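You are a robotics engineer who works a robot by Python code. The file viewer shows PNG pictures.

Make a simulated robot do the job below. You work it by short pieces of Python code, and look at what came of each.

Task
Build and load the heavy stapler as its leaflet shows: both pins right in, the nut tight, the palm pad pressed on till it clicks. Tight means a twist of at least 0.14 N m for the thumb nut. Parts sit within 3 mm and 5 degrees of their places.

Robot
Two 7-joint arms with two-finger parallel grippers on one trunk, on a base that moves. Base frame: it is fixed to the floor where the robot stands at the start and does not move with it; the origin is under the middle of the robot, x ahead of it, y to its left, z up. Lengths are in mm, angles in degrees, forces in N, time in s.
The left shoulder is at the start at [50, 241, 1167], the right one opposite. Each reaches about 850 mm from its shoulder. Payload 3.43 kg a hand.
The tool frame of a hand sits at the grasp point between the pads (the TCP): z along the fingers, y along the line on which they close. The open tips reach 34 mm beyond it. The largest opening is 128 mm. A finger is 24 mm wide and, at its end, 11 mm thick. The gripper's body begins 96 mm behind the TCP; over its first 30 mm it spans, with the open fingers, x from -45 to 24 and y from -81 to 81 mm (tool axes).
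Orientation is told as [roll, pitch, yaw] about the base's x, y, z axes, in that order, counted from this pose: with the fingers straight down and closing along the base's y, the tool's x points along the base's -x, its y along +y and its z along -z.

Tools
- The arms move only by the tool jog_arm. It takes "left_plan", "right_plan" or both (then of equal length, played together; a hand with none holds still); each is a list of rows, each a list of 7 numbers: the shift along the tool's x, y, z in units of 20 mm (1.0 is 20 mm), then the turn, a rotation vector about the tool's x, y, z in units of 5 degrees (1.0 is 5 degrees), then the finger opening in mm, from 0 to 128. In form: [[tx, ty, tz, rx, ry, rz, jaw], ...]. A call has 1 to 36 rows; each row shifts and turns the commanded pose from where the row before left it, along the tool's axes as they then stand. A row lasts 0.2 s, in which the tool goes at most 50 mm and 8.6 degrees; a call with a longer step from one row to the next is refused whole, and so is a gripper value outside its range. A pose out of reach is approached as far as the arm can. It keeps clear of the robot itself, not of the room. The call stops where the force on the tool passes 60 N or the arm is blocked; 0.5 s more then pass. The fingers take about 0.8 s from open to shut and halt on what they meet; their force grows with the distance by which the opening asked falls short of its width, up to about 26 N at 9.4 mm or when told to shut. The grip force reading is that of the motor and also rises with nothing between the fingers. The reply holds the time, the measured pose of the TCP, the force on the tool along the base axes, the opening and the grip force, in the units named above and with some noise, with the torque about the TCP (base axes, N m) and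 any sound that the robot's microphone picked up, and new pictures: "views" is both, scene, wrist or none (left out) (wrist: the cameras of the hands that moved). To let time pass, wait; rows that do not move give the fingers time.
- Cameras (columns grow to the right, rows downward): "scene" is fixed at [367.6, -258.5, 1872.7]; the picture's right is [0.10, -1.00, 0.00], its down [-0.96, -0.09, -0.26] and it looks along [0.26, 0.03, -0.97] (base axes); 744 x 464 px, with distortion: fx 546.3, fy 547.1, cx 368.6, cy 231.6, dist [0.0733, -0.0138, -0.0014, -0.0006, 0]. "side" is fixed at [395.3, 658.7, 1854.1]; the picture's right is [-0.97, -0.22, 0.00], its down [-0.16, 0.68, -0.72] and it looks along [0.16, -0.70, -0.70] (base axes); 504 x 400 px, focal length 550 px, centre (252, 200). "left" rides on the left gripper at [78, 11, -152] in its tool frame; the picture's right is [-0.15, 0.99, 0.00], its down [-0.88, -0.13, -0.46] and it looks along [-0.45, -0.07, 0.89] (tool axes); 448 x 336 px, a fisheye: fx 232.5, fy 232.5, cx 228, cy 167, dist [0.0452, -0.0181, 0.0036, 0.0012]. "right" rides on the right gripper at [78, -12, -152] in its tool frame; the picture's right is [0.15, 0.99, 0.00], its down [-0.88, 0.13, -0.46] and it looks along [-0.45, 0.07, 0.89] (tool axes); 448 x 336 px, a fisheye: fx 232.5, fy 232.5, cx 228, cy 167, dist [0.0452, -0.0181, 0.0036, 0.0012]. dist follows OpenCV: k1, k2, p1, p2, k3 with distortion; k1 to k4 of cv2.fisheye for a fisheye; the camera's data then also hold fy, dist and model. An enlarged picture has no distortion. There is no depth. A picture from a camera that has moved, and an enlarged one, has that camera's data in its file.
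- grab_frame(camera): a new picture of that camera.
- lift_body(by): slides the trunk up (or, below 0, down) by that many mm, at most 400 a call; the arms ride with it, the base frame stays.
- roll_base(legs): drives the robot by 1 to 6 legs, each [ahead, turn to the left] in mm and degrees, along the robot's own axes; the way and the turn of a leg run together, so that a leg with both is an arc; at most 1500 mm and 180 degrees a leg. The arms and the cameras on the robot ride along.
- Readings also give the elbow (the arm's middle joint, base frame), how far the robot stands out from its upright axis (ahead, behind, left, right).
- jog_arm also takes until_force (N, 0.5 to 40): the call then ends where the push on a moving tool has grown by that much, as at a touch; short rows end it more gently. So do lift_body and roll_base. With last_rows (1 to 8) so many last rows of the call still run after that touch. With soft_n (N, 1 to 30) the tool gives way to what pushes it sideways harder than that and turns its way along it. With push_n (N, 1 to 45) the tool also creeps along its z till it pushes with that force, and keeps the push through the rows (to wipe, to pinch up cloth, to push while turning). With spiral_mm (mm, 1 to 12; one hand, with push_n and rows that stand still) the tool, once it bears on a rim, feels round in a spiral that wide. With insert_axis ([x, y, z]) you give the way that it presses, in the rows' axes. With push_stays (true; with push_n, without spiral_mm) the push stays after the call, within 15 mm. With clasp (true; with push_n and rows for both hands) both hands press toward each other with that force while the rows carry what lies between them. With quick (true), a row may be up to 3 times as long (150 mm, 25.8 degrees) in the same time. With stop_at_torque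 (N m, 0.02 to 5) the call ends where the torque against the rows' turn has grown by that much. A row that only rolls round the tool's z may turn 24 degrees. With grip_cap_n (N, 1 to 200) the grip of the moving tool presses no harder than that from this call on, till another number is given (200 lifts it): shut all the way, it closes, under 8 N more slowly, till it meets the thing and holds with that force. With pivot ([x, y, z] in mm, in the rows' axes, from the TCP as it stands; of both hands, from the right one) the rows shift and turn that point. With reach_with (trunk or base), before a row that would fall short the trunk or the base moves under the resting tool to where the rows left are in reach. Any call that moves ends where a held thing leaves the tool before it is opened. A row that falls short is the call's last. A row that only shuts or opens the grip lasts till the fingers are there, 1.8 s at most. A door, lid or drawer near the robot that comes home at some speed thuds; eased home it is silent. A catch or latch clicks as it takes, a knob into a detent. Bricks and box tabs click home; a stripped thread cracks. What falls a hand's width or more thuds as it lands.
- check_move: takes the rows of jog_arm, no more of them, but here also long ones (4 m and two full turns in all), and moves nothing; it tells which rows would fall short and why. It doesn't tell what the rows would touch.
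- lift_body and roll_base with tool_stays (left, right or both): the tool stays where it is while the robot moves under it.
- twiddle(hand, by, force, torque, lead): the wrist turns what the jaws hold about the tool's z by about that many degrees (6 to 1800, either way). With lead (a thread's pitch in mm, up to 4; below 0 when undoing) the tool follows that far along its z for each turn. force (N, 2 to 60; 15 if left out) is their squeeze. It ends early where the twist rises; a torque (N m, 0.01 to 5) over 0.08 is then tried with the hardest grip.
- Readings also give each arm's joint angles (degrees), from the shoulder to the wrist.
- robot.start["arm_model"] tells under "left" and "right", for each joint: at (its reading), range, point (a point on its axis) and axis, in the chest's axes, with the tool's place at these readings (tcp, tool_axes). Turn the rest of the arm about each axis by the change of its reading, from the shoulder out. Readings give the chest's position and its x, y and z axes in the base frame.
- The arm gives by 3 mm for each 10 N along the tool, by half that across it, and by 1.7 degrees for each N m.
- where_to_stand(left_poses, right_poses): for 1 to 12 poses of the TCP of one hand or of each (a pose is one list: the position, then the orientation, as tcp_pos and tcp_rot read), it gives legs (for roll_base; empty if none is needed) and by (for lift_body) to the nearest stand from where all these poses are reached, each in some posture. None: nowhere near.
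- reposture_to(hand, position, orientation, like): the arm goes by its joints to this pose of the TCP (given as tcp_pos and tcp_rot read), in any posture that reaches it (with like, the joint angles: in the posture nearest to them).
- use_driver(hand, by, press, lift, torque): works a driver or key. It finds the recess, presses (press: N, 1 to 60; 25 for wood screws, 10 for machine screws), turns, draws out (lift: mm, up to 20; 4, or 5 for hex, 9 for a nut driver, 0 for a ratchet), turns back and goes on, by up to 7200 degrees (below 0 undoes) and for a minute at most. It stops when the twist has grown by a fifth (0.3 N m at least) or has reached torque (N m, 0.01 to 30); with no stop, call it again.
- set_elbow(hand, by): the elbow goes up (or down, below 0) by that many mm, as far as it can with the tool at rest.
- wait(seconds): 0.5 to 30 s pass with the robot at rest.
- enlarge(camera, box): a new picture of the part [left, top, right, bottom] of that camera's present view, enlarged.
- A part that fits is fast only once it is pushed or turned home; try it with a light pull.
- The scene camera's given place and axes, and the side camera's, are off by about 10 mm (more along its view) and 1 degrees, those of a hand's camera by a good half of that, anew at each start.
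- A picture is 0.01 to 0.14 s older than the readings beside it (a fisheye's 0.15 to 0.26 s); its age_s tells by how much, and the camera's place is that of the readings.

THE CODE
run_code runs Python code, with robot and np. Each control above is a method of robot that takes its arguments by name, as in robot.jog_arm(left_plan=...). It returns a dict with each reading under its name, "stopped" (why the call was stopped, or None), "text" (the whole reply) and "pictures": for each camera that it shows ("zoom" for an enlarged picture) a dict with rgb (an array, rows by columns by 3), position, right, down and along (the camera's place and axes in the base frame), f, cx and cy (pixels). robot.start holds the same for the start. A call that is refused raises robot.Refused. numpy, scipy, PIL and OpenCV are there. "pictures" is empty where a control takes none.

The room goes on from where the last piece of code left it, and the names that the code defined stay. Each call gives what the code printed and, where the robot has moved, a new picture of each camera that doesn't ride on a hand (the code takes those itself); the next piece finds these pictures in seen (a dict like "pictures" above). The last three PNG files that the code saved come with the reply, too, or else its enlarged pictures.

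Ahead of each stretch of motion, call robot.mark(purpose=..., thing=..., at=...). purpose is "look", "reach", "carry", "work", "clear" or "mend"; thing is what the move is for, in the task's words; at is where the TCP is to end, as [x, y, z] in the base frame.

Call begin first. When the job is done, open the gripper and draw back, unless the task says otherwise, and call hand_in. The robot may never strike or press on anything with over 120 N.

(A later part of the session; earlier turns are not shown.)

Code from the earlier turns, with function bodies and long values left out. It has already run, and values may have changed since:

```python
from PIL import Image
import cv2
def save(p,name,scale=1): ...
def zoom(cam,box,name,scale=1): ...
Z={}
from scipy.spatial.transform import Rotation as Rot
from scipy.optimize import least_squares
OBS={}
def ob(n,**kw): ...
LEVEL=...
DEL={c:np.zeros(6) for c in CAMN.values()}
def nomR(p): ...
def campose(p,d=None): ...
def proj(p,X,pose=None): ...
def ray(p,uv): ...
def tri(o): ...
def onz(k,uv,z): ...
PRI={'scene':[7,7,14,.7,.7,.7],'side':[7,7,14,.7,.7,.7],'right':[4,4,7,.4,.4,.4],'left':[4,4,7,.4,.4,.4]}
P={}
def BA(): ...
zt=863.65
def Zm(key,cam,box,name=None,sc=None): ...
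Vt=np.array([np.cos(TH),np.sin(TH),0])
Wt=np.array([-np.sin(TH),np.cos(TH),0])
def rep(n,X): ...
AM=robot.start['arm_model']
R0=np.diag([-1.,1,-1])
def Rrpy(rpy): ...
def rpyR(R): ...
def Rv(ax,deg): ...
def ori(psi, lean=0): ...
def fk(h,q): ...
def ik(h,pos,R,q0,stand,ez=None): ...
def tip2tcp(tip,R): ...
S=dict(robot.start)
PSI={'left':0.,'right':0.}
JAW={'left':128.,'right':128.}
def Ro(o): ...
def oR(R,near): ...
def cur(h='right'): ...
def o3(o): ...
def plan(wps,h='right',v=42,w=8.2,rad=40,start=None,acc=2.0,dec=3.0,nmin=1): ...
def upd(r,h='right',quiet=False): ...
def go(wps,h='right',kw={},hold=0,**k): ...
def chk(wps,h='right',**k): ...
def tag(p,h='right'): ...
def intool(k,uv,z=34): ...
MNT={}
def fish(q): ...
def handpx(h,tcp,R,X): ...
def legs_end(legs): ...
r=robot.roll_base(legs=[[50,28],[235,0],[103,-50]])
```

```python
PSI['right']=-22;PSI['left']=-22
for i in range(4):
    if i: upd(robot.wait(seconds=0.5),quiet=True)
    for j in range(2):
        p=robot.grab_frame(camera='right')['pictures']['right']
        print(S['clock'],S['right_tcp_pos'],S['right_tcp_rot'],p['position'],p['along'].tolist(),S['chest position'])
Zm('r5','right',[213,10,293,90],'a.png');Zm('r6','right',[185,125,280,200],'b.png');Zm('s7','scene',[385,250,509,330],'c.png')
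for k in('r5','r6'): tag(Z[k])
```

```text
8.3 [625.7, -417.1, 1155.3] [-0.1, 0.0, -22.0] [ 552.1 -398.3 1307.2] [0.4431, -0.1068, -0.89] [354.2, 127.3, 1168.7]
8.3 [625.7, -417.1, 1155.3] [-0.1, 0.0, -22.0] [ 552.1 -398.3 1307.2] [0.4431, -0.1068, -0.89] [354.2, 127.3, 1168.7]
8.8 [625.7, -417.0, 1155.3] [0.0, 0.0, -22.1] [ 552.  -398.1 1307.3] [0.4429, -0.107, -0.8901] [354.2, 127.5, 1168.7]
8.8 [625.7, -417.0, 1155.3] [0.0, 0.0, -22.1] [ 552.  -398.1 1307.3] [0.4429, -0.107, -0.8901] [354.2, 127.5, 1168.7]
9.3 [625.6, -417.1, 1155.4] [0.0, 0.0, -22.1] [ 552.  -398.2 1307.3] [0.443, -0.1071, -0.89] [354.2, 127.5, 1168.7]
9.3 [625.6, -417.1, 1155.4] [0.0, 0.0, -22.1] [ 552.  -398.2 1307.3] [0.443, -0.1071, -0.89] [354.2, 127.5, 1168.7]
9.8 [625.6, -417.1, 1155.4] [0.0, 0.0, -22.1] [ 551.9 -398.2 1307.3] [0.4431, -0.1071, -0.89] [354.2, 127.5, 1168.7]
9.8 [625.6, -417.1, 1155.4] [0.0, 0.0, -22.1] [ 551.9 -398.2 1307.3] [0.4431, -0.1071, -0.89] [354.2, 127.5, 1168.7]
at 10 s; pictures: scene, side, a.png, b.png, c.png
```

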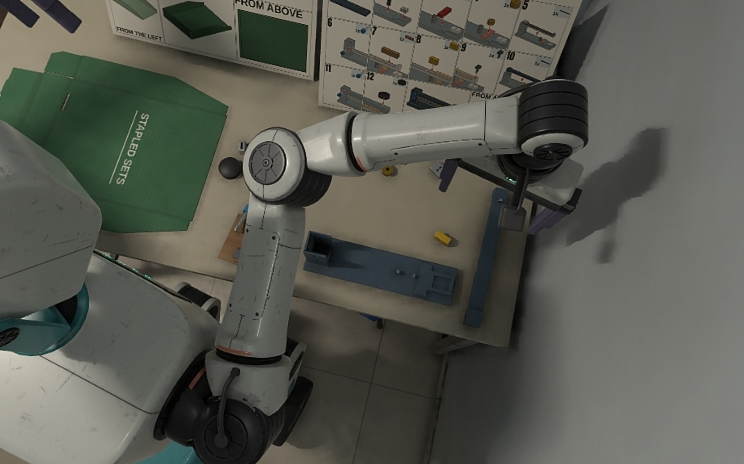

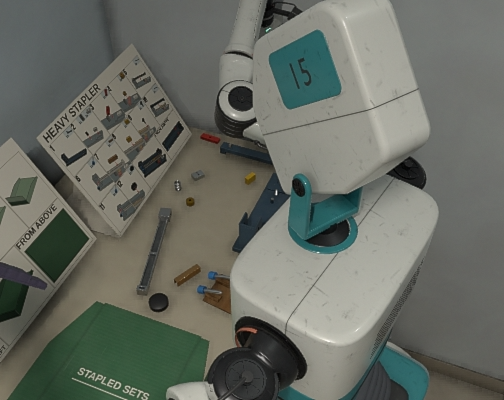

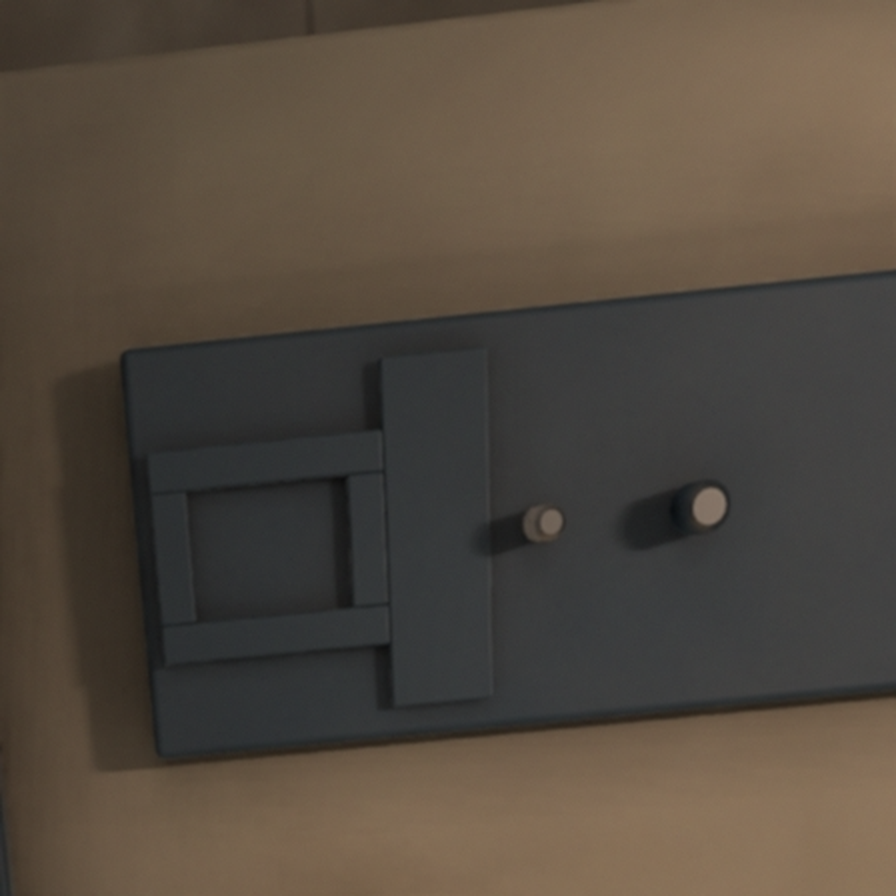

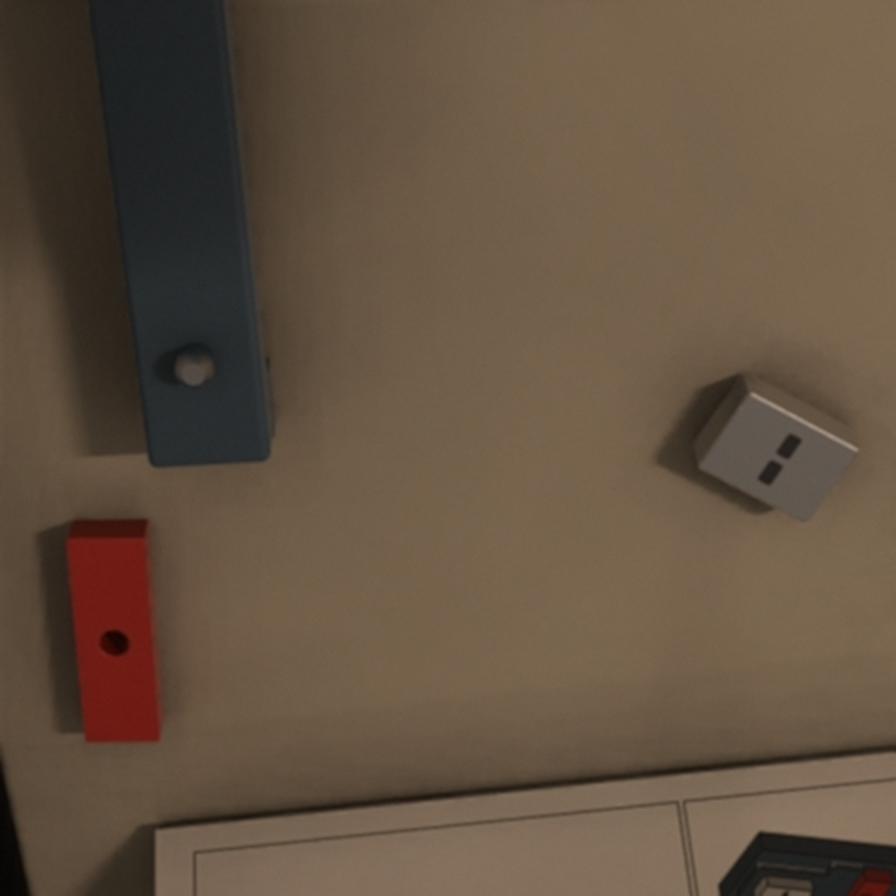

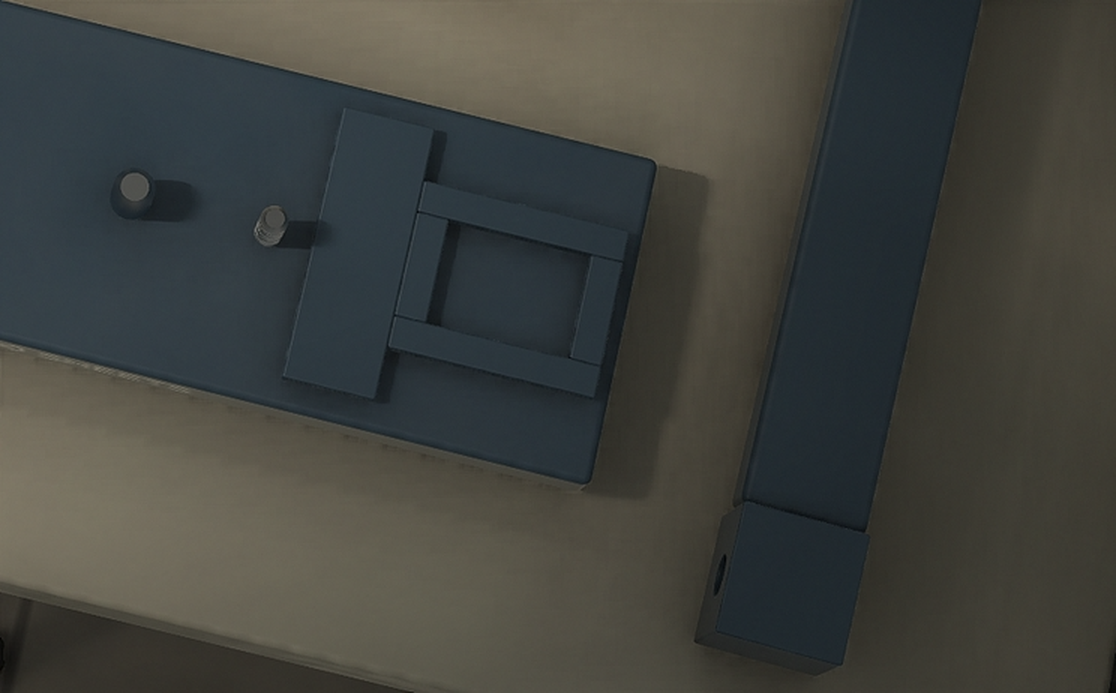

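```python
def mk(al,ri):
    al=np.array(al)/np.linalg.norm(al); ri=np.array(ri)-al*(al@np.array(ri)); ri/=np.linalg.norm(ri); return np.column_stack([ri,np.cross(al,ri),al])
MNT={'right':(np.array([77.8,-11.5,-152.]),mk([-.451,.0655,.890],[.146,.989,0])),'left':(np.array([77.8,11.4,-152.]),mk([-.451,-.0655,.890],[-.146,.989,0]))}
G={}
def newgrp(name,h,p,st):
    t=np.array(st[h+'_tcp_pos']);R=Rrpy(st[h+'_tcp_rot'])
    R2=nomR(p)@MNT[h][1].T; Rm=Rot.from_matrix([R,R2]).mean().as_matrix(); t2=p['position']-Rm@MNT[h][0]
    G[name]=dict(h=h,t=(t+t2)/2,R=Rm,d=np.zeros(6),op=st[h+'_opening'],read=t)
newgrp('r0','right',Z['r1'],robot.start);newgrp('l0','left',Z['l1'],robot.start)
for k in('fr1','fr2','t1','t5'): Z[k]['grp']='r0'
Z['t2']['grp']='l0'
def gname(h='right'): return h[0]+str(S['clock'])
newgrp(gname(),'right',Z['r5'],S); Z['r5']['grp']=Z['r6']['grp']=gname()
def rv(d): return Rot.from_rotvec(np.radians(d)).as_matrix()
def toolpose(g=None,d=None):
    g=G[g or gname()]; d=g['d'] if d is None else d
    return g['t']+d[:3], rv(d[3:])@g['R']
def mount(h,d=None):
    d=DEL[h] if d is None else d; return MNT[h][0]+MNT[h][1]@d[:3], MNT[h][1]@rv(d[3:])
def campose(p,d=None,gd=None):
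    c=p['cam']
    if d is None: d=DEL[c]
    if c in MNT:
        t,R=toolpose(p['grp'],gd); mt,mR=mount(c,d); return t+R@mt,R@mR
    if 'R0' not in p: p['R0']=nomR(p)
    return p['position']+p['R0']@d[:3], p['R0']@rv(d[3:])
def Zm(key,cam,box,name=None,sc=None):
    p=robot.enlarge(camera=cam,box=[int(round(b)) for b in box])['pictures']['zoom']
    if sc is None: sc={'scene':1.5,'side':2,'right':2,'left':2}[cam]
    p['cam']=cam;p['sc']=sc;Z[key]=p
    if cam in MNT:
        p['grp']=gname(cam)
        if p['grp'] not in G: newgrp(p['grp'],cam,p,S)
    if name: show(key,name)
    return p
def show(k,name,pts=None,lines=None,gamma=.7):
    p=Z[k]; im=cv2.resize(p['rgb'],None,fx=p['sc'],fy=p['sc'],interpolation=cv2.INTER_CUBIC)
    hi=np.percentile(im,99.5); im=(255*np.clip(im/hi,0,1)**gamma*.92).astype(np.uint8)
    I=lambda a:tuple(int(round((x-.5)*16)) for x in a)
    for X in (pts if pts is not None else []): cv2.circle(im,I(proj(p,X)),24,(0,255,0),-1,cv2.LINE_AA,4)
    for Ls in (lines or []):
        uv=proj(p,np.array(Ls))
        for a,b in zip(uv,uv[1:]): cv2.line(im,I(a),I(b),(0,255,0),1,cv2.LINE_AA,4)
    Image.fromarray(im).save(name)
def intool(k,uv,z=34):
    p=Z[k]; t,R=toolpose(p['grp']); C,d=ray(p,uv); C=R.T@(C-t); d=R.T@d; return C+d*(z-C[2])/d[2]
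def look(key,cam,X,name=None,size=None):
    if cam in MNT:
        t,o,R=cur(cam); u,v=handpx(cam,t,R,[X])[0]; w=h=size or 75; W,H=448,336
    else:
        p=dict(robot.start['pictures'][cam],cam=cam,sc=1); u,v=proj(p,X); H,W=p['rgb'].shape[:2]; w=size or W/6; h=w*H/W
    u=np.clip(u,w/2,W-w/2);v=np.clip(v,h/2,H-h/2)
    return Zm(key,cam,[u-w/2,v-h/2,u+w/2,v+h/2],name)
FOBS=[('fr1',(569,250),1,-1),('fr1',(577,524),-1,-1),('fr2',(285,239),1,1),('fr2',(205,486),-1,1)]
FP=np.array([11.8,0.5]); EXTRA=[]
from scipy.sparse import lil_matrix
def BA(verbose=True):
    names=[n for n in OBS if len(OBS[n])>1]; cams=list(DEL); ni={n:i for i,n in enumerate(names)}
    O=[(n,k,uv) for n in names for k,uv in OBS[n].items()]
    keys=sorted({k for _,k,_ in O}|{f[0] for f in FOBS}); ki={k:i for i,k in enumerate(keys)}
    gs=sorted({Z[k]['grp'] for k in keys if Z[k]['cam'] in MNT}); ng=len(gs)
    ap=[k for _,k,_ in O]+[f[0] for f in FOBS]; kk=np.array([ki[k] for k in ap]); pi=np.array([ni[n] for n,_,_ in O])
    UV=np.array([uv for *_,uv in O]+[f[1] for f in FOBS],float); KF=np.array([[Z[k][a]*Z[k]['sc'] for a in('f','cx','cy')] for k in ap])
    x0=np.concatenate([DEL[c] for c in cams]+[FP]+[G[g]['d'] for g in gs]+[P[n] if n in P else tri(OBS[n]) for n in names])
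    def res(x,rep=False):
        D=dict(zip(cams,x[:24].reshape(4,6))); fp=x[24:26]; GD=dict(zip(gs,x[26:26+6*ng].reshape(-1,6))); X=x[26+6*ng:].reshape(-1,3)
        cache={};ps=[]
        for k in keys:
            p=Z[k]; ck=p['grp'] if p['cam'] in MNT else p['cam']
            if ck not in cache: cache[ck]=campose(p,D[p['cam']],GD.get(ck))
            ps.append(cache[ck])
        FX=[]
        for k,uv,sx,sy in FOBS:
            g=Z[k]['grp']; t,R=toolpose(g,GD[g]); FX.append(t+R@[sx*fp[0],sy*(G[g]['op']/2+fp[1]),34])
        XX=np.vstack([X[pi],FX]); C=np.array([a for a,b in ps])[kk]; R=np.array([b for a,b in ps])[kk]
        q=np.einsum('ni,nij->nj',XX-C,R); e=KF[:,:1]*q[:,:2]/q[:,2:]+KF[:,1:]-UV
        if rep:
            for i in np.where(np.abs(e).max(1)>3)[0]: print('  res',(O+FOBS)[i][:2],e[i])
        r=[e.ravel()/1.2]+[D[c]/PRI[c] for c in cams]+[(fp-[11.8,.5])/[.5,.7]]+[GD[g]/[.65,.65,.5,.08,.08,.08] for g in gs]
        for L in LEVEL:
            z=np.array([X[ni[n],2] for n in L]); r.append((z-z.mean())/0.15)
        for fn in EXTRA: r.append(np.atleast_1d(fn(lambda n:X[ni[n]])))
        return np.concatenate(r)
    s=least_squares(res,x0,loss='soft_l1',f_scale=2,x_scale='jac',max_nfev=25)
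    res(s.x,verbose)
    for i,c in enumerate(cams): DEL[c]=s.x[6*i:6*i+6]
    FP[:]=s.x[24:26]
    for i,g in enumerate(gs): G[g]['d']=s.x[26+6*i:32+6*i]
    P.update(dict(zip(names,s.x[26+6*ng:].reshape(-1,3))))
    global zt; zt=np.mean([P[n][2] for n in LEVEL[0]])
    if verbose:
        print({c:DEL[c] for c in cams},'FP',FP,'rms',round(np.sqrt(np.mean(s.fun**2)),2),'zt',round(zt,2),'post',P['post'])
        for g in gs[-6:]: print(g,G[g]['d'])
ob('post',r5=(709,506),s7=(135,186)); ob('stud',r5=(550.5,521.5),s7=(274,218))
ob('plA',r5=(492,695),s7=(343,108)); ob('plD',r5=(487,349),s7=(283,377))
ob('plB',r5=(394,706),s7=(435,129),r1=(446,680),s3=(541,392),d3=(784,650)); ob('plC',r5=(381,358),s7=(374,398),r1=(578,318),d3=(1093,734))
ob('kA',r5=(354,607),s7=(447,219),r1=(440,562),s3=(556,493)); ob('kB',r5=(194,622),s7=(591,254),r1=(236,502),d3=(945,541))
ob('kC',r5=(187,491),s7=(570,358),r1=(279,364)); ob('kD',r5=(347,475),s7=(425,323),r1=(485,423),d3=(1000,706))
ob('rA',r6=(160,741));ob('rB',r6=(85,741));ob('rC',r6=(68,540));ob('rD',r6=(146,539));ob('rH',r6=(114,642.5));ob('rDb',r6=(149,519))
ob('aA',r6=(807,521));ob('aB',r6=(698,466));ob('aC',r6=(750,390));ob('aD',r6=(859,450));ob('am1',r6=(770.5,472.5));ob('am2',r6=(789.5,447));ob('peg',r6=(192,373))
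ob('lA',s7=(744,500),r4=(643,617));ob('lB',s7=(869,532),r4=(453,557));ob('lC',s7=(843,665),r4=(508,354));ob('lD',s7=(717,633),r4=(704,419))
ob('lDb',s7=(694,642),r4=(718,377));ob('lCb',s7=(817,674),r4=(529,314))
LEVEL[-1]+=['plB','plC']; LEVEL+=[['kA','kB','kC','kD'],['lA','lB','lC','lD']]; LEVEL[0]+=['lDb','lCb']
BA()
print(P['spring'])
stand=[354.2,127.4,1168.7,-22.05]
for z in (980,1050):
  for ez in (-60,0,60): print(ik('right',[800,-310,z],Ro([261.5,0,0]),np.array([90,35,-95,55,-88,86,-70.]),stand,ez))
```

```text
res ('peg', 'r3') [-0.99  3.17]
  res ('dB', 'l1') [-0.18 -3.57]
  res ('pLt', 's1') [-0.41  3.31]
  res ('kD', 'd3') [  6.64 -21.38]
  res ('fr1', (569, 250)) [3.03 0.24]
  res ('fr1', (577, 524)) [-3.52 -0.19]
{'scene': array([ 0.43, -2.32,  4.47, -0.06,  0.71,  0.41]), 'side': array([-2.09, -3.53, 12.08, -0.71,  0.15,  0.12]), 'right': array([-1.79, -2.62,  5.15, -0.12, -0.07,  0.28]), 'left': array([ 5.91,  2.95, -4.35,  0.23, -0.01, -0.07])} FP [11.75  0.55] rms 1.07 zt 861.44 post [ 563.87 -305.2   890.85]
l0 [ 0.07  0.12  0.04 -0.    0.01 -0.  ]
r0 [ 0.    0.08 -0.06  0.04  0.    0.03]
r9.8 [-0.12 -0.17  0.02 -0.03  0.01  0.01]
[ 812.91 -313.62  886.15]
(array([  75.67,   27.01,  -52.45,   67.47, -115.32,  112.24,  -72.44]), np.float64(0.0033960057062395674), array([ 519.77, -336.55, 1110.38]))
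(array([ 89.32,  32.34, -79.33,  67.46, -94.53,  99.29, -68.86]), np.float64(0.0009109279219766113), array([ 506.54, -355.53, 1169.19]))
(array([ 103.7 ,   31.78, -105.82,   67.46,  -76.01,   86.76,  -69.9 ]), np.float64(0.0006269504471598719), array([ 502.48, -351.42, 1228.22]))
(array([  86.98,   27.  ,  -58.76,   63.4 , -107.  ,  115.  ,  -71.72]), np.float64(0.2430826524214166), array([ 526.26, -337.93, 1164.1 ]))
(array([  88.32,   27.6 ,  -61.59,   63.29, -104.66,  113.73,  -71.35]), np.float64(0.0028247569612788593), array([ 524.28, -339.88, 1169.95]))
(array([102.53,  30.76, -89.97,  63.29, -83.21, 100.57, -70.4 ]), np.float64(0.000448529895128761), array([ 507.24, -347.33, 1228.73]))
at 10 s; pictures: none, as the robot has not moved
```

```python
del OBS['kD']['d3']
def fkJ(h,q):
    m=AM[h]; R=np.eye(3); t=np.zeros(3); pts=[];ax=[]
    for i in range(7):
        p=np.array(m['point'][i]); a=np.array(m['axis'][i]); a=a/np.linalg.norm(a); pts.append(R@p+t); ax.append(R@a)
        th=np.radians(q[i]-m['at'][i]); K=np.array([[0,-a[2],a[1]],[a[2],0,-a[0]],[-a[1],a[0],0]]); Ri=np.eye(3)+np.sin(th)*K+(1-np.cos(th))*K@K
        t=t+R@(p-Ri@p); R=R@Ri
    x=R@np.array(m['tcp'])+t; ax=np.array(ax);pts=np.array(pts)
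    return x,R@np.array(m['tool_axes']).T,pts,np.vstack([np.cross(ax,x-pts).T/1000,ax.T])
def sim(h,q,rows,sub=4):
    q=np.array(q,float); x,R,_,_=fkJ(h,q); lo,hi=np.array(AM[h]['range']).T; out=[]
    for r in rows:
        x0,Ra=x,R
        for s in range(1,sub+1):
            x=x0+Ra@np.array(r[:3])*20*s/sub; R=Ra@rv(np.array(r[3:6])*5*s/sub)
            for it in range(6):
                xc,Rc,pts,J=fkJ(h,q); e=np.r_[(x-xc)/1000,Rot.from_matrix(R@Rc.T).as_rotvec()]
                if np.linalg.norm(e)<1e-4: break
                q=np.clip(q+np.degrees(J.T@np.linalg.solve(J@J.T+1e-4*np.eye(6),e)),lo,hi)
        out.append((q.copy(),pts[3],np.linalg.norm(e)))
    return out
rows,_=plan([([420,340,1130],[0,0,30],128)],'left',start=(np.array([439.6,15.2,1170.3]),np.zeros(3)))
print(sim('left',AM['left']['at'],rows)[-1], S['left_joint angles'])
q0=np.array(S['right_joint angles']); Rb=Rv([0,0,1],stand[3])
for q1 in ([89,32,-79,67,-94,99,-69],[89,32,-79,67,86,-99,111],[76,27,-52,67,65,-112,108]):
    print([ (Rb@fk('right',q0+(np.array(q1)-q0)*t)[0]+stand[:3]).round(0).tolist() for t in np.linspace(0,1,7)])
```

```text
(array([  98.63,   71.1 ,  -69.85,   89.69,  -57.85,  105.12, -149.08]), array([165.8 , 528.3 ,  24.56]), np.float64(1.2544849803829542e-05)) [104.9, 71.7, -78.1, 89.8, -56.1, 103.0, -150.5]
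[[627.0, -418.0, 1156.0], [456.0, -444.0, 1286.0], [375.0, -323.0, 1431.0], [454.0, -140.0, 1487.0], [639.0, -38.0, 1390.0], [791.0, -103.0, 1180.0], [802.0, -306.0, 978.0]]
[[627.0, -418.0, 1156.0], [540.0, -587.0, 1349.0], [513.0, -535.0, 1627.0], [655.0, -315.0, 1757.0], [880.0, -143.0, 1595.0], [963.0, -162.0, 1247.0], [802.0, -306.0, 979.0]]
[[627.0, -418.0, 1156.0], [544.0, -596.0, 1311.0], [533.0, -584.0, 1566.0], [684.0, -409.0, 1700.0], [897.0, -244.0, 1560.0], [961.0, -221.0, 1236.0], [802.0, -311.0, 984.0]]
at 10 s; pictures: none, as the robot has not moved
```

```python
cS=np.array(stand[:3]); q1=ik('right',[808,-313,985],Ro([261.5,0,0]),np.array([90,35,-95,55,-88,86,-70.]),stand,0)[0]
HB=np.array([[0,45,34],[0,-45,34],[24,66,-110],[24,-66,-110],[-45,66,-110],[-45,-66,-110],[110,-12,-150],[-60,0,-160],[0,60,-236],[0,-60,-236],[60,0,-236],[-60,0,-236]])
def jpath(c,n=41):
    t=np.linspace(0,1,n)[:,None]; c=c.reshape(2,7)
    return q0+(q1-q0)*t+np.sin(np.pi*t)*c[0]+np.sin(2*np.pi*t)*c[1]
def world(q):
    x,R,pts,J=fkJ('right',q); return Rb@x+cS,Rb@R,pts@Rb.T+cS,J
def clear(x,R):
    B=x+HB@R.T; loc=(B-cS)@Rb
    return (B@Wt).min()+455, (np.minimum(914+(B[:,2]-862)*.55,1075)-B@Vt).min(), (np.hypot(loc[:,0],loc[:,1])-170).min(), B[:,2].min()-900
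lo,hi=np.array(AM['right']['range']).T
def cost(c):
    Q=jpath(c,21); Wd=[world(q) for q in Q]; r=[]
    for i in range(20):
        r+=list((Wd[i+1][0]-Wd[i][0])/42); r+=list(np.degrees(Rot.from_matrix(Wd[i][1].T@Wd[i+1][1]).as_rotvec())/8.3)
        nv=np.linalg.svd(Wd[i][3])[2][-1]; nv*=np.sign(nv[2]); r.append(nv@(Q[i+1]-Q[i])*.7)
        cl=clear(*Wd[i+1][:2]); r+=[max(0,min(75+25*i,130)-cl[0])/5,max(0,80-cl[1])/5,max(0,130-cl[2])/5,max(0,45-cl[3])/5,max(0,45-Q[i][5])/2,max(0,35-Q[i][3])/2]
        r+=list(np.maximum(0,np.maximum(lo+4-Q[i+1],Q[i+1]-hi+4)))
    return np.array(r)
s=least_squares(cost,np.zeros(14),max_nfev=40,diff_step=None); cJ=s.x; print(cJ)
def rows_from(Wd,v,w):
    c=np.r_[0,np.cumsum([max(np.linalg.norm(b[0]-a[0])/v,np.degrees(Rot.from_matrix(a[1].T@b[1]).magnitude())/w) for a,b in zip(Wd,Wd[1:])])]
    n=1
    while True:
        t=np.arange(n)+.5; sp=np.minimum(1,np.minimum(t/2,(n-t)/3))
        if sp.sum()>=c[-1]: break
        n+=1
    idx=[0]+[int(np.argmin(abs(c-x))) for x in np.cumsum(sp)/sp.sum()*c[-1]]
    return [[*map(float,Wd[i][1].T@(Wd[j][0]-Wd[i][0])/20),*map(float,np.degrees(Rot.from_matrix(Wd[i][1].T@Wd[j][1]).as_rotvec())/5),float(max(40,128-15*(k+1)))] for k,(i,j) in enumerate(zip(idx,idx[1:]))]
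Wd=[world(q) for q in jpath(cJ,1500)]
print('rows at normal pace',len(rows_from(Wd,48,8.4)))
for w in np.arange(8.4,20,.3):
    rowsF=rows_from(Wd,w*5.5,w)
    if len(rowsF)<=36: break
print(w,len(rowsF))
for q,el,e in sim('right',q0,rowsF)[1::2]:
    x,R,pts,_=world(q); print(q.round(0),x.round(0),pts[3].round(0),np.round(clear(x,R)),round(e,3))
print(robot.check_move(right_plan=rowsF)['text'])
```

```text
[ -0.27 -10.62 -34.95 -35.57 -49.41   2.97  47.17  -4.12  -5.09  -5.04 -10.26  -0.68  -3.54  16.05]
rows at normal pace 46
11.100000000000007 36
[106. -19.  67.  77.  70. 114. 114.] [ 609. -427. 1183.] [ 606. -145. 1259.] [ 60. 323. 361. 242.] 0.0
[105. -20.  57.  70.  57. 113. 117.] [ 581. -432. 1250.] [ 607. -140. 1255.] [ 61. 298. 331. 299.] 0.0
[103. -20.  47.  63.  45. 112. 119.] [ 563. -416. 1325.] [ 609. -134. 1251.] [ 79. 276. 295. 370.] 0.0
[102. -21.  37.  57.  32. 111. 120.] [ 556. -375. 1402.] [ 611. -129. 1246.] [130. 257. 261. 449.] 0.0
[101. -21.  28.  51.  19. 110. 121.] [ 563. -309. 1469.] [ 612. -125. 1240.] [213. 241. 240. 504.] 0.0
[ 99. -21.  18.  45.   6. 110. 120.] [ 583. -220. 1514.] [ 614. -123. 1234.] [298. 228. 229. 501.] 0.0
[ 98. -20.   8.  40.  -8. 110. 118.] [ 614. -121. 1527.] [ 615. -125. 1229.] [355. 212. 164. 488.] 0.0
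[ 97. -19.  -2.  36. -23. 110. 112.] [ 655.  -27. 1501.] [ 615. -130. 1224.] [402. 187. 125. 474.] 0.0
[ 96. -16. -12.  34. -38. 111. 103.] [ 703.   40. 1439.] [ 615. -142. 1221.] [416. 170. 138. 433.] 0.0
[ 96. -12. -21.  34. -52. 112.  89.] [ 750.   62. 1361.] [ 613. -160. 1219.] [405. 166. 185. 400.] 0.0
[ 96.  -7. -29.  36. -65. 113.  72.] [ 789.   40. 1290.] [ 609. -183. 1219.] [382. 144. 240. 345.] 0.0
[ 96.  -2. -36.  40. -76. 114.  52.] [ 817.  -10. 1236.] [ 602. -209. 1218.] [351. 121. 298. 282.] 0.0
[ 96.   4. -41.  45. -85. 115.  30.] [ 834.  -72. 1195.] [ 592. -236. 1215.] [319. 117. 315. 241.] 0.0
[ 95.  10. -47.  50. -92. 115.   7.] [ 841. -136. 1162.] [ 580. -264. 1208.] [294. 128. 323. 214.] 0.0
[ 93.  16. -52.  55. -98. 114. -17.] [ 841. -198. 1124.] [ 565. -291. 1195.] [276. 143. 347. 184.] 0.0
[  89.   21.  -57.   60. -103.  111.  -42.] [ 833. -253. 1072.] [ 547. -316. 1174.] [241. 108. 376. 138.] 0.0
[  84.   26.  -62.   63. -106.  108.  -64.] [ 817. -298. 1009.] [ 528. -335. 1149.] [211.  80. 389.  75.] 0.0
[  82.   28.  -64.   64. -107.  107.  -72.] [ 808. -313.  985.] [ 520. -342. 1139.] [202.  73. 395.  51.] 0.0
every row is in reach
at 10 s; pictures: scene, side
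```

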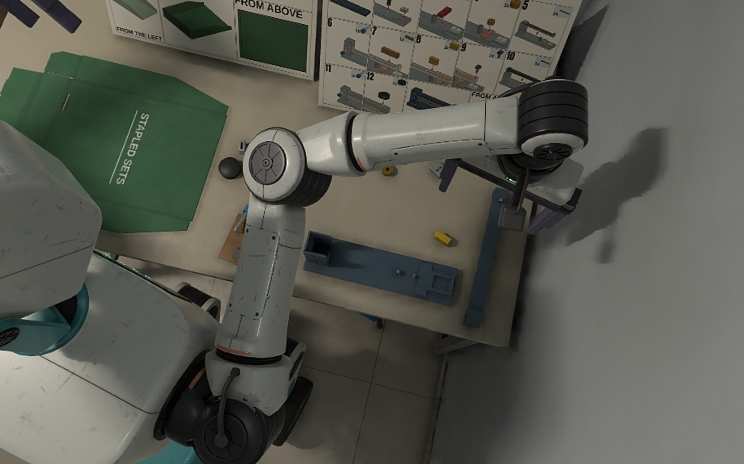

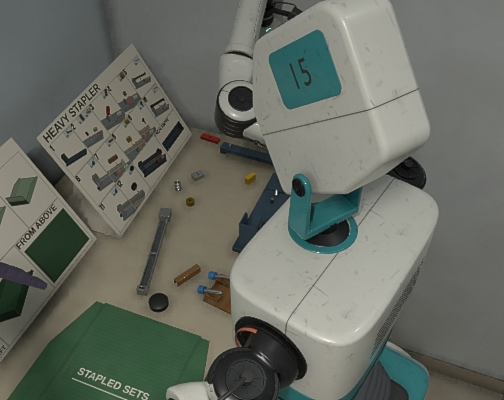

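```python
robot.mark(purpose='reach',thing='spring',at=[808,-313,985])
r=robot.jog_arm(right_plan=rowsF,quick=True); PSI['right']=261.5; JAW['right']=40; upd(r)
def wide(cam='right',name='w.png'): 
    p=robot.grab_frame(camera=cam)['pictures'][cam]; save(p,name,1.6); return p
wide()
```

```text
t 17.4 tcp [ 807.8 -311.3  982.8] o [261.5  -0.3  -0.4] F [-0.4  0.5 -0.1] T [ 0.03 -0.03  0.  ] open 40.4 grip 0.1 
   q [ 89.  31. -77.  65. -96. 100. -70.] elbow [ 511. -351. 1166.] w -274 chest [ 354.1  127.4 1168.9] | stopped: None ["right joints allow a turn about the tool's z of: [240.0, -100.0]"]
at 17 s; pictures: scene, side, w.png
```

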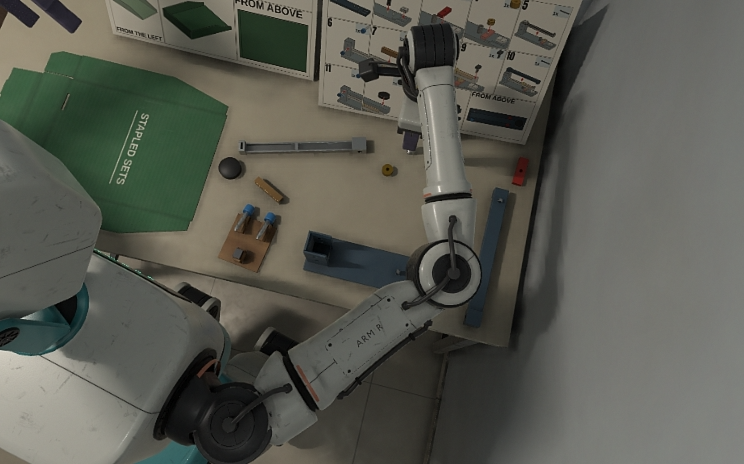

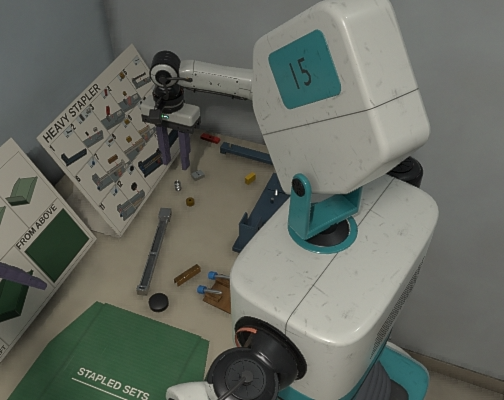

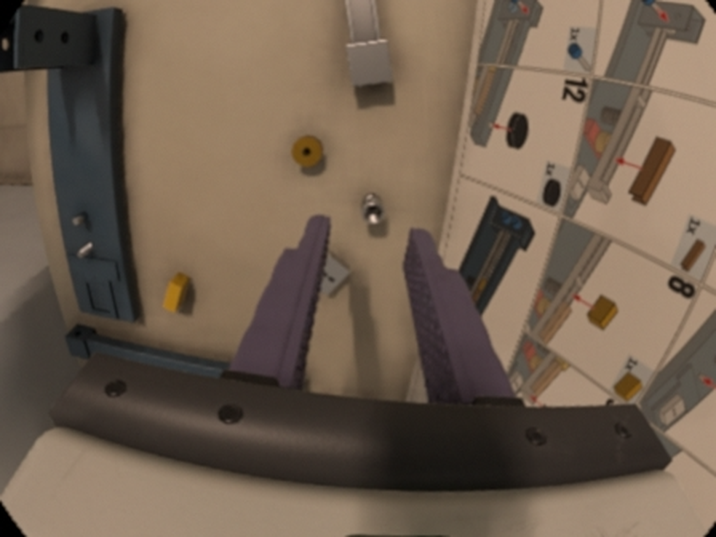

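```python
Zm('h1','right',[178,78,274,174],'a.png'); Zm('h2','right',[25,125,125,205],'b.png'); Zm('d7','side',[140,145,224,212],'c.png')
Zm('h3','right',[195,5,270,80])
for k,ns in (('h1',['nut','spring','aA']),('h2',['post','stud','yA','yB','yC','yD','plA','plB','plC','plD'])):
    print(k,{n:proj(Z[k],P[n]).round(0).tolist() for n in ns})
```

```text
h1 {'nut': [132.0, 147.0], 'spring': [517.0, 522.0], 'aA': [378.0, 852.0]}
h2 {'post': [213.0, 242.0], 'stud': [247.0, 391.0], 'yA': [793.0, 533.0], 'yB': [760.0, 629.0], 'yC': [707.0, 607.0], 'yD': [739.0, 511.0], 'plA': [463.0, 425.0], 'plB': [482.0, 507.0], 'plC': [191.0, 471.0], 'plD': [163.0, 390.0]}
at 17 s; pictures: a.png, b.png, c.png
```

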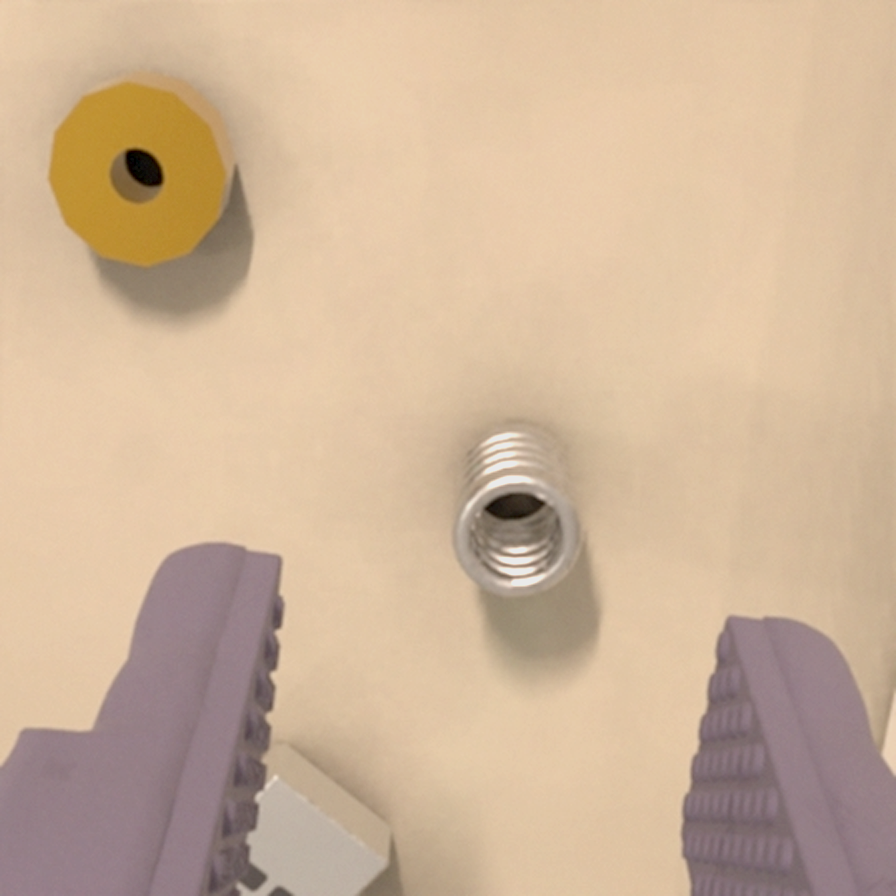

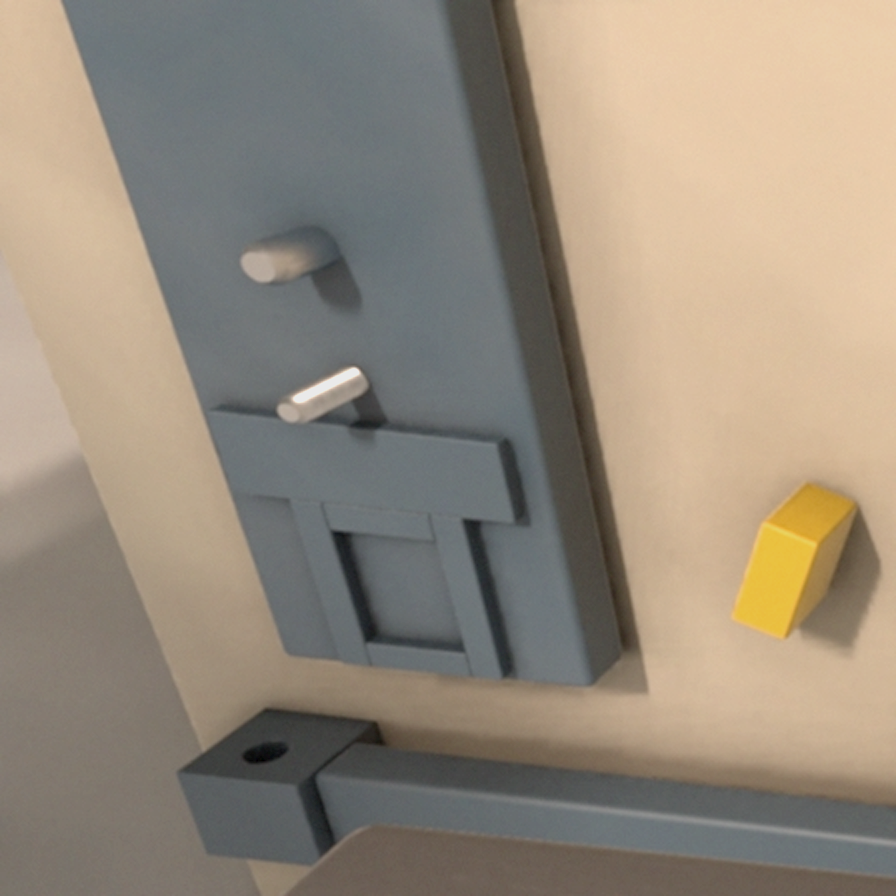

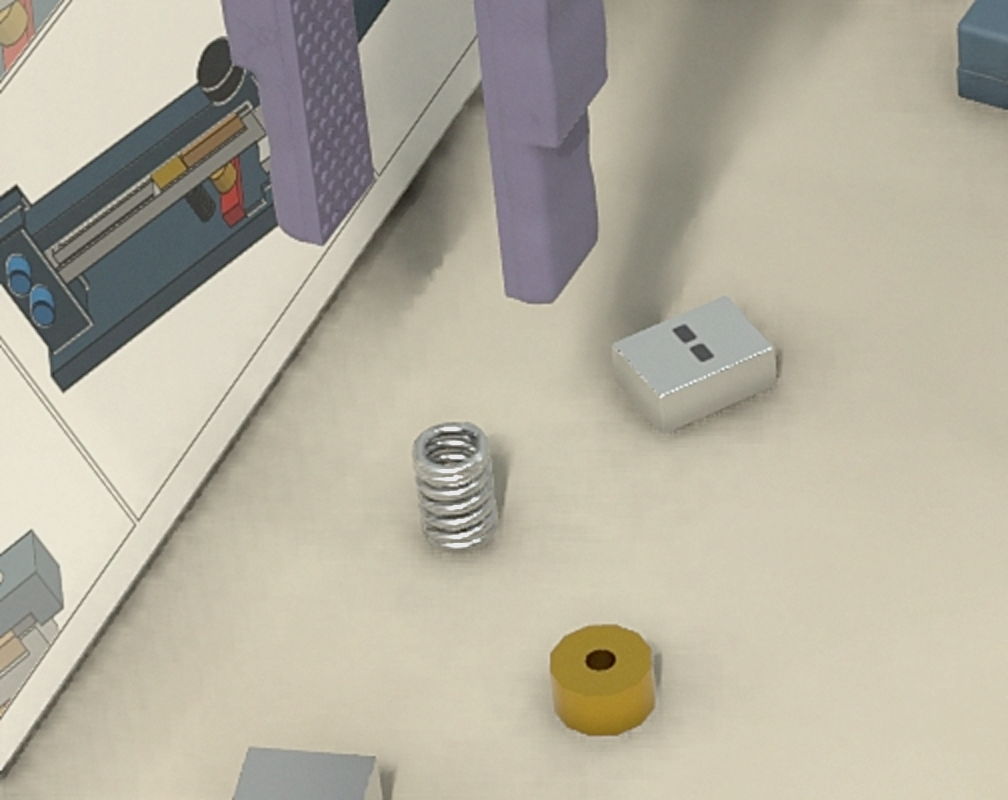

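```python
def obs(k,**kw):
    for n,uv in kw.items(): OBS.setdefault(n,{})[k]=uv
obs('h1',nut=(137.5,174.5),spring=(517,537),aD=(276,771),aA=(389,858))
obs('h2',post=(257,265),stud=(288.5,412),yA=(817,542),yB=(783,638),yC=(732,618),yD=(764,521),yDb=(809,483),plA=(497,443),plB=(515,522),plD=(211,411),kB=(471,676),kC=(372,665),kD=(329,531),lD=(179,771),lA=(299,784),lB=(314,863),lC=(207,854),lDb=(268,709),lH=(266,751))
obs('s7',lH=(721,574))
FOBS+=[('h1',(281,556),1,-1),('h1',(727,616),1,1),('d7',(323,245),1,1),('d7',(374,183),-1,1),('d7',(505,296),1,-1)]
BA()
show('h3','a.png',[P[n] for n in('mA','mB','mC','mD')])
for n in P: print(n,P[n],end='; ')
```

```text
Traceback (most recent call last):
  File "code24", line 8, in <module>
    BA()
    ~~^^
  File "code19", line 85, in BA
    s=least_squares(res,x0,loss='soft_l1',f_scale=2,x_scale='jac',max_nfev=25)
  File "code19", line 75, in res
    g=Z[k]['grp']; t,R=toolpose(g,GD[g]); FX.append(t+R@[sx*fp[0],sy*(G[g]['op']/2+fp[1]),34])
      ~~~~^^^^^^^
KeyError: 'grp'
at 17 s; pictures: none, as the robot has not moved
```

```python
Z['d7']['grp']=gname()
BA()
show('h3','a.png',[P[n] for n in('mA','mB','mC','mD')])
for n in P: print(n,P[n].round(1),end='; ')
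```

```text
res ('dB', 'l1') [-0.16 -3.59]
  res ('pLt', 's1') [-0.4   3.26]
  res ('kB', 'h2') [ -3.54 -22.38]
  res ('kC', 'h2') [ -5.08 -21.93]
  res ('lB', 's7') [-0.44  3.4 ]
  res ('lB', 'h2') [10.4   2.59]
  res ('fr1', (577, 524)) [-3.39 -0.39]
  res ('d7', (323, 245)) [-5.03  0.06]
  res ('d7', (374, 183)) [-2.18 -6.59]
  res ('d7', (505, 296)) [-3.23  1.24]
{'scene': array([-1.22, -3.9 ,  3.4 , -0.18,  0.86,  0.47]), 'side': array([-4.23, -1.39, 12.18, -0.59,  0.27,  0.13]), 'right': array([-0.4 , -2.06,  3.48,  0.01, -0.42,  0.28]), 'left': array([ 6.42,  3.1 , -4.22,  0.25, -0.16, -0.05])} FP [11.82  1.04] rms 1.47 zt 861.66 post [ 563.34 -306.14  891.04]
l0 [ 0.07  0.12  0.04 -0.01  0.01 -0.  ]
r0 [ 0.19 -0.16 -0.64  0.18  0.01  0.08]
r17.4 [-0.83  0.69  2.43  0.03  0.08 -0.82]
r9.8 [ 0.38 -0.63 -0.46 -0.02 -0.01  0.08]
post [ 563.3 -306.1  891. ]; stud [ 558.7 -335.6  893.8]; yA [ 649.5 -375.8  881.6]; yB [ 635.4 -400.9  881.7]; yC [ 625.2 -394.9  881.8]; yD [ 639.3 -370.1  881.7]; yCb [ 625.1 -395.2  861.8]; yDb [ 639.6 -370.5  861.7]; aA [ 793.2 -367.9  872.6]; aB [ 773.7 -389.2  872.5]; aC [ 758.4 -374.9  872.8]; aD [ 778.1 -353.9  872.8]; aCb [ 758.9 -375.3  861.7]; am1 [ 779.  -374.2  872.9]; am2 [ 773.5 -369.1  872.9]; nut [ 766.4 -272.2  873.4]; spring [ 812.  -315.1  886.6]; mA [ 823.3 -197.2  880.8]; mB [ 826.7 -224.4  880.8]; mC [ 800.5 -227.5  880.8]; mD [ 797.3 -200.3  880.8]; mH [ 798.8 -215.   871.5]; rA [ 816.  -528.6  871.1]; rB [ 812.  -545.9  871. ]; rC [ 758.1 -533.   871. ]; rD [ 762.  -515.7  871.1]; rH [ 787.2 -530.9  871.1]; rDb [ 762.2 -516.   861.7]; peg [ 717.3 -489.   890.7]; tA [ 608.6 -144.7  957.7]; tB [ 602.4 -184.   957.7]; tC [ 563.5 -177.8  957.7]; tD [ 569.6 -138.4  957.6]; hU [ 566.3 -157.9  939.5]; hL [ 566.5 -158.1  913.1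]; bD [565.7  30.1 864.8]; bC [543.7 -46.2 864.7]; bB [631.4 -71.9 864.8]; bA [653.6   4.6 864.8]; dA [581.   -8.7 892.1]; dB [577.2 -21.5 892. ]; dC [560.5 -16.7 892. ]; dD [564.1  -3.8 892.1]; pLt [612.   -1.9 894.6]; pRt [599.6 -43.9 895. ]; sA [727.4 -26.3 877.2]; sB [690.1 -78.1 877.2]; sC [680.  -70.6 877.2]; sD [716.9 -19.  877.3]; sCb [679.8 -70.5 861.6]; nA [795.6  20.7 880.5]; nB [797.1   9.2 880.5]; nC [775.8   6.5 880.6]; nD [774.3  18.  880.6]; plA [ 586.3 -349.6  880.4]; plD [ 527.8 -340.8  880.4]; plB [ 583.2 -369.3  880.5]; plC [ 524.7 -359.8  880.5]; kA [ 564.1 -373.1  881. ]; kB [ 559.4 -404.   880.9]; kC [ 537.1 -400.4  880.9]; kD [ 541.7 -370.   881. ]; lA [ 509.1 -437.7  886.5]; lB [ 504.4 -463.2  886.7]; lC [ 477.3 -458.4  886.8]; lD [ 482.  -432.8  886.5]; lDb [ 482.3 -432.7  861.6]; lCb [ 477.6 -458.5  861.7]; lH [ 494.8 -434.4  877.4];
at 17 s; pictures: a.png
```

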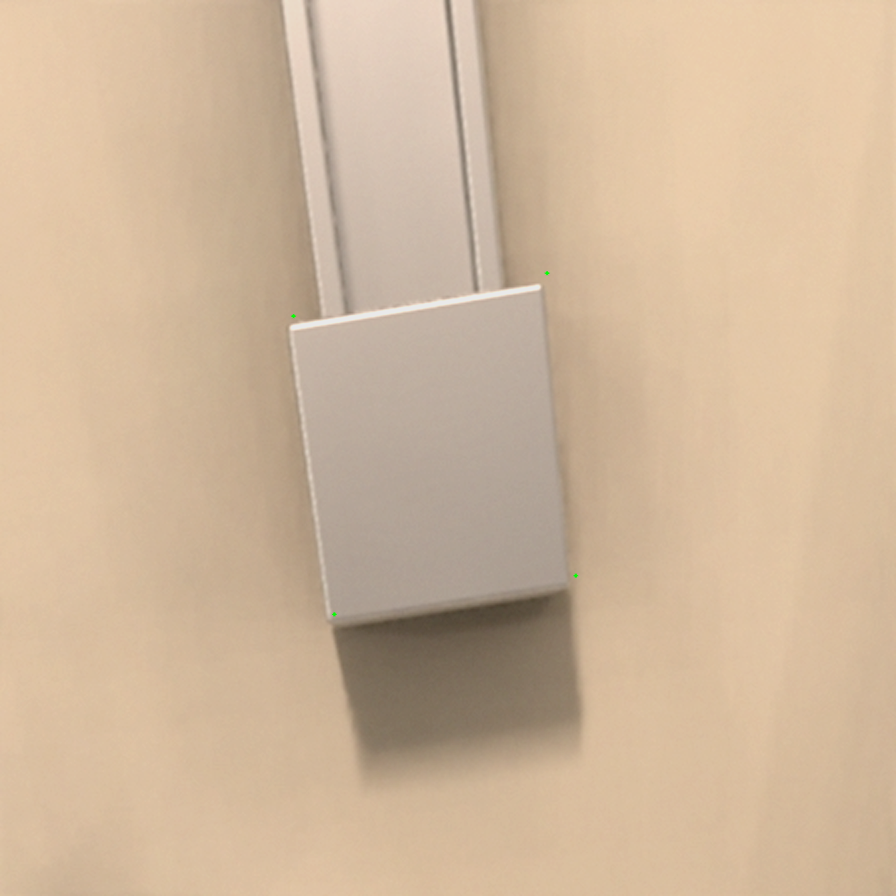

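```python
obs('h3',mA=(543,286),mB=(570,586),mC=(328,622),mD=(290,326))
del OBS['kB']['h2'],OBS['kC']['h2'],OBS['lB']['h2']
upd(robot.wait(seconds=0.5))
def up(p): return cv2.resize(cv2.cvtColor(p['rgb'],cv2.COLOR_RGB2GRAY).astype(np.float32),None,fx=p['sc'],fy=p['sc'],interpolation=cv2.INTER_CUBIC)
def track(p0,p1,uv,guess=None,hw=22,sr=40):
    a,b=up(p0),up(p1); g=uv if guess is None else guess
    T=cv2.getRectSubPix(a,(2*hw+1,)*2,(uv[0]-.5,uv[1]-.5)); W=cv2.getRectSubPix(b,(2*(hw+sr)+1,)*2,(g[0]-.5,g[1]-.5))
    m=cv2.matchTemplate(W,T,cv2.TM_CCOEFF_NORMED); j,i=np.unravel_index(m[1:-1,1:-1].argmax(),(2*sr-1,)*2); i+=1;j+=1
    sub=lambda l,c,r:.5*(l-r)/(l-2*c+r)
    return (g[0]+i-sr+sub(*m[j,i-1:i+2]),g[1]+j-sr+sub(*m[j-1:j+2,i])),m[j,i]
old={k:Z[k] for k in('h1','h2','h3','d7')}
Zm('h1','right',[178,78,274,174]); Zm('h2','right',[25,125,125,205]); Zm('d7','side',[140,145,224,212]); Zm('h3','right',[195,5,270,80]); Z['d7']['grp']=gname()
for n in OBS:
    for k in old:
        if k in OBS[n]:
            uv,c=track(old[k],Z[k],OBS[n][k]); print(n,(np.array(uv)-OBS[n][k]).round(1),round(float(c),2),end='; '); OBS[n][k]=uv
for i,f in enumerate(FOBS):
    if f[0] in old:
        uv,c=track(old[f[0]],Z[f[0]],f[1],hw=12,sr=15); print(f,np.array(uv)-f[1],c); FOBS[i]=(f[0],uv,f[2],f[3])
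BA()
t,R=toolpose(); show('d7','a.png',[t+R@[sx*FP[0],sy*(S['right_opening']/2+FP[1]),34] for sx in(1,-1) for sy in (1,-1)])
```

```text
t 17.9 tcp [ 807.8 -311.1  982.9] o [261.4  -0.3  -0.3] F [-0.2  0.3 -0.8] T [-0.01  0.    0.  ] open 40.4 grip 0.1 
   q [ 89.  31. -77.  65. -96. 100. -70.] elbow [ 511. -351. 1166.] w -274 chest [ 354.2  127.5 1168.9] | stopped: None ['left_mean force: [-0.14, -0.18, 0.29]', 'right_mean force: [0.19, 0.34, -0.06]']
post [-21.9 -19.6] 0.99; stud [-21.3 -16.1] 1.0; yA [-9.1 -8.1] 1.0; yB [-10.3  -7.3] 1.0; yC [-11.9  -7.4] 0.94; yD [-9.8 -8.8] 0.99; yDb [-9.  -9.1] 0.99; aA [ 4.9 -3.3] 0.99; aD [ 0.1 -0.5] 0.98; nut [ 10.4 -19.1] 0.99; spring [12.2 -6.9] 0.99; mA [ 32.1 -32.4] 0.98; mB [ 26.2 -22.8] 0.99; mC [ 22.2 -25. ] 0.98; mD [ 26.5 -34.6] 0.99; plA [-15.9 -13.7] 0.99; plD [-23.4 -16.6] 1.0; plB [-15.6 -12. ] 0.99; kD [-20.2 -13.2] 1.0; lA [-22.6  -9.4] 0.99; lC [-25.6  -9.1] 0.99; lD [-26.  -10.2] 1.0; lDb [-23.5 -11.3] 1.0; lH [-23.2 -10.2] 0.99; ('h1', (281, 556), 1, -1) [-0.1  -0.02] 0.9991013
('h1', (727, 616), 1, 1) [0.06 0.08] 0.9974525
('d7', (323, 245), 1, 1) [5.71 2.01] 0.8302847
('d7', (374, 183), -1, 1) [ 2.85 -3.44] 0.9149701
('d7', (505, 296), 1, -1) [3.87 1.92] 0.9958712
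  res ('yCb', 's3') [-3.03 -0.48]
  res ('dB', 'l1') [-0.16 -3.59]
  res ('pLt', 's1') [-0.4   3.34]
  res ('kB', 'd3') [ 3.02 -0.24]
  res ('fr1', (577, 524)) [-4.8  -0.43]
{'scene': array([-1.66, -3.43,  1.62, -0.12,  0.83,  0.47]), 'side': array([-4.04, -1.42,  7.99, -0.65,  0.22,  0.14]), 'right': array([-1.06, -2.21,  4.22, -0.02, -0.24,  0.28]), 'left': array([ 7.82,  2.75, -4.62,  0.24, -0.11, -0.04])} FP [11.78  0.89] rms 0.74 zt 859.98 post [ 563.94 -305.31  889.73]
l0 [ 0.07  0.14  0.04 -0.01  0.01 -0.  ]
r0 [-0.08  0.03 -0.13  0.08  0.    0.01]
r17.9 [-0.39  0.3   0.07  0.04 -0.   -0.  ]
r9.8 [ 0.33 -0.5   0.02 -0.05 -0.03  0.01]
at 18 s; pictures: scene, side, a.png
```

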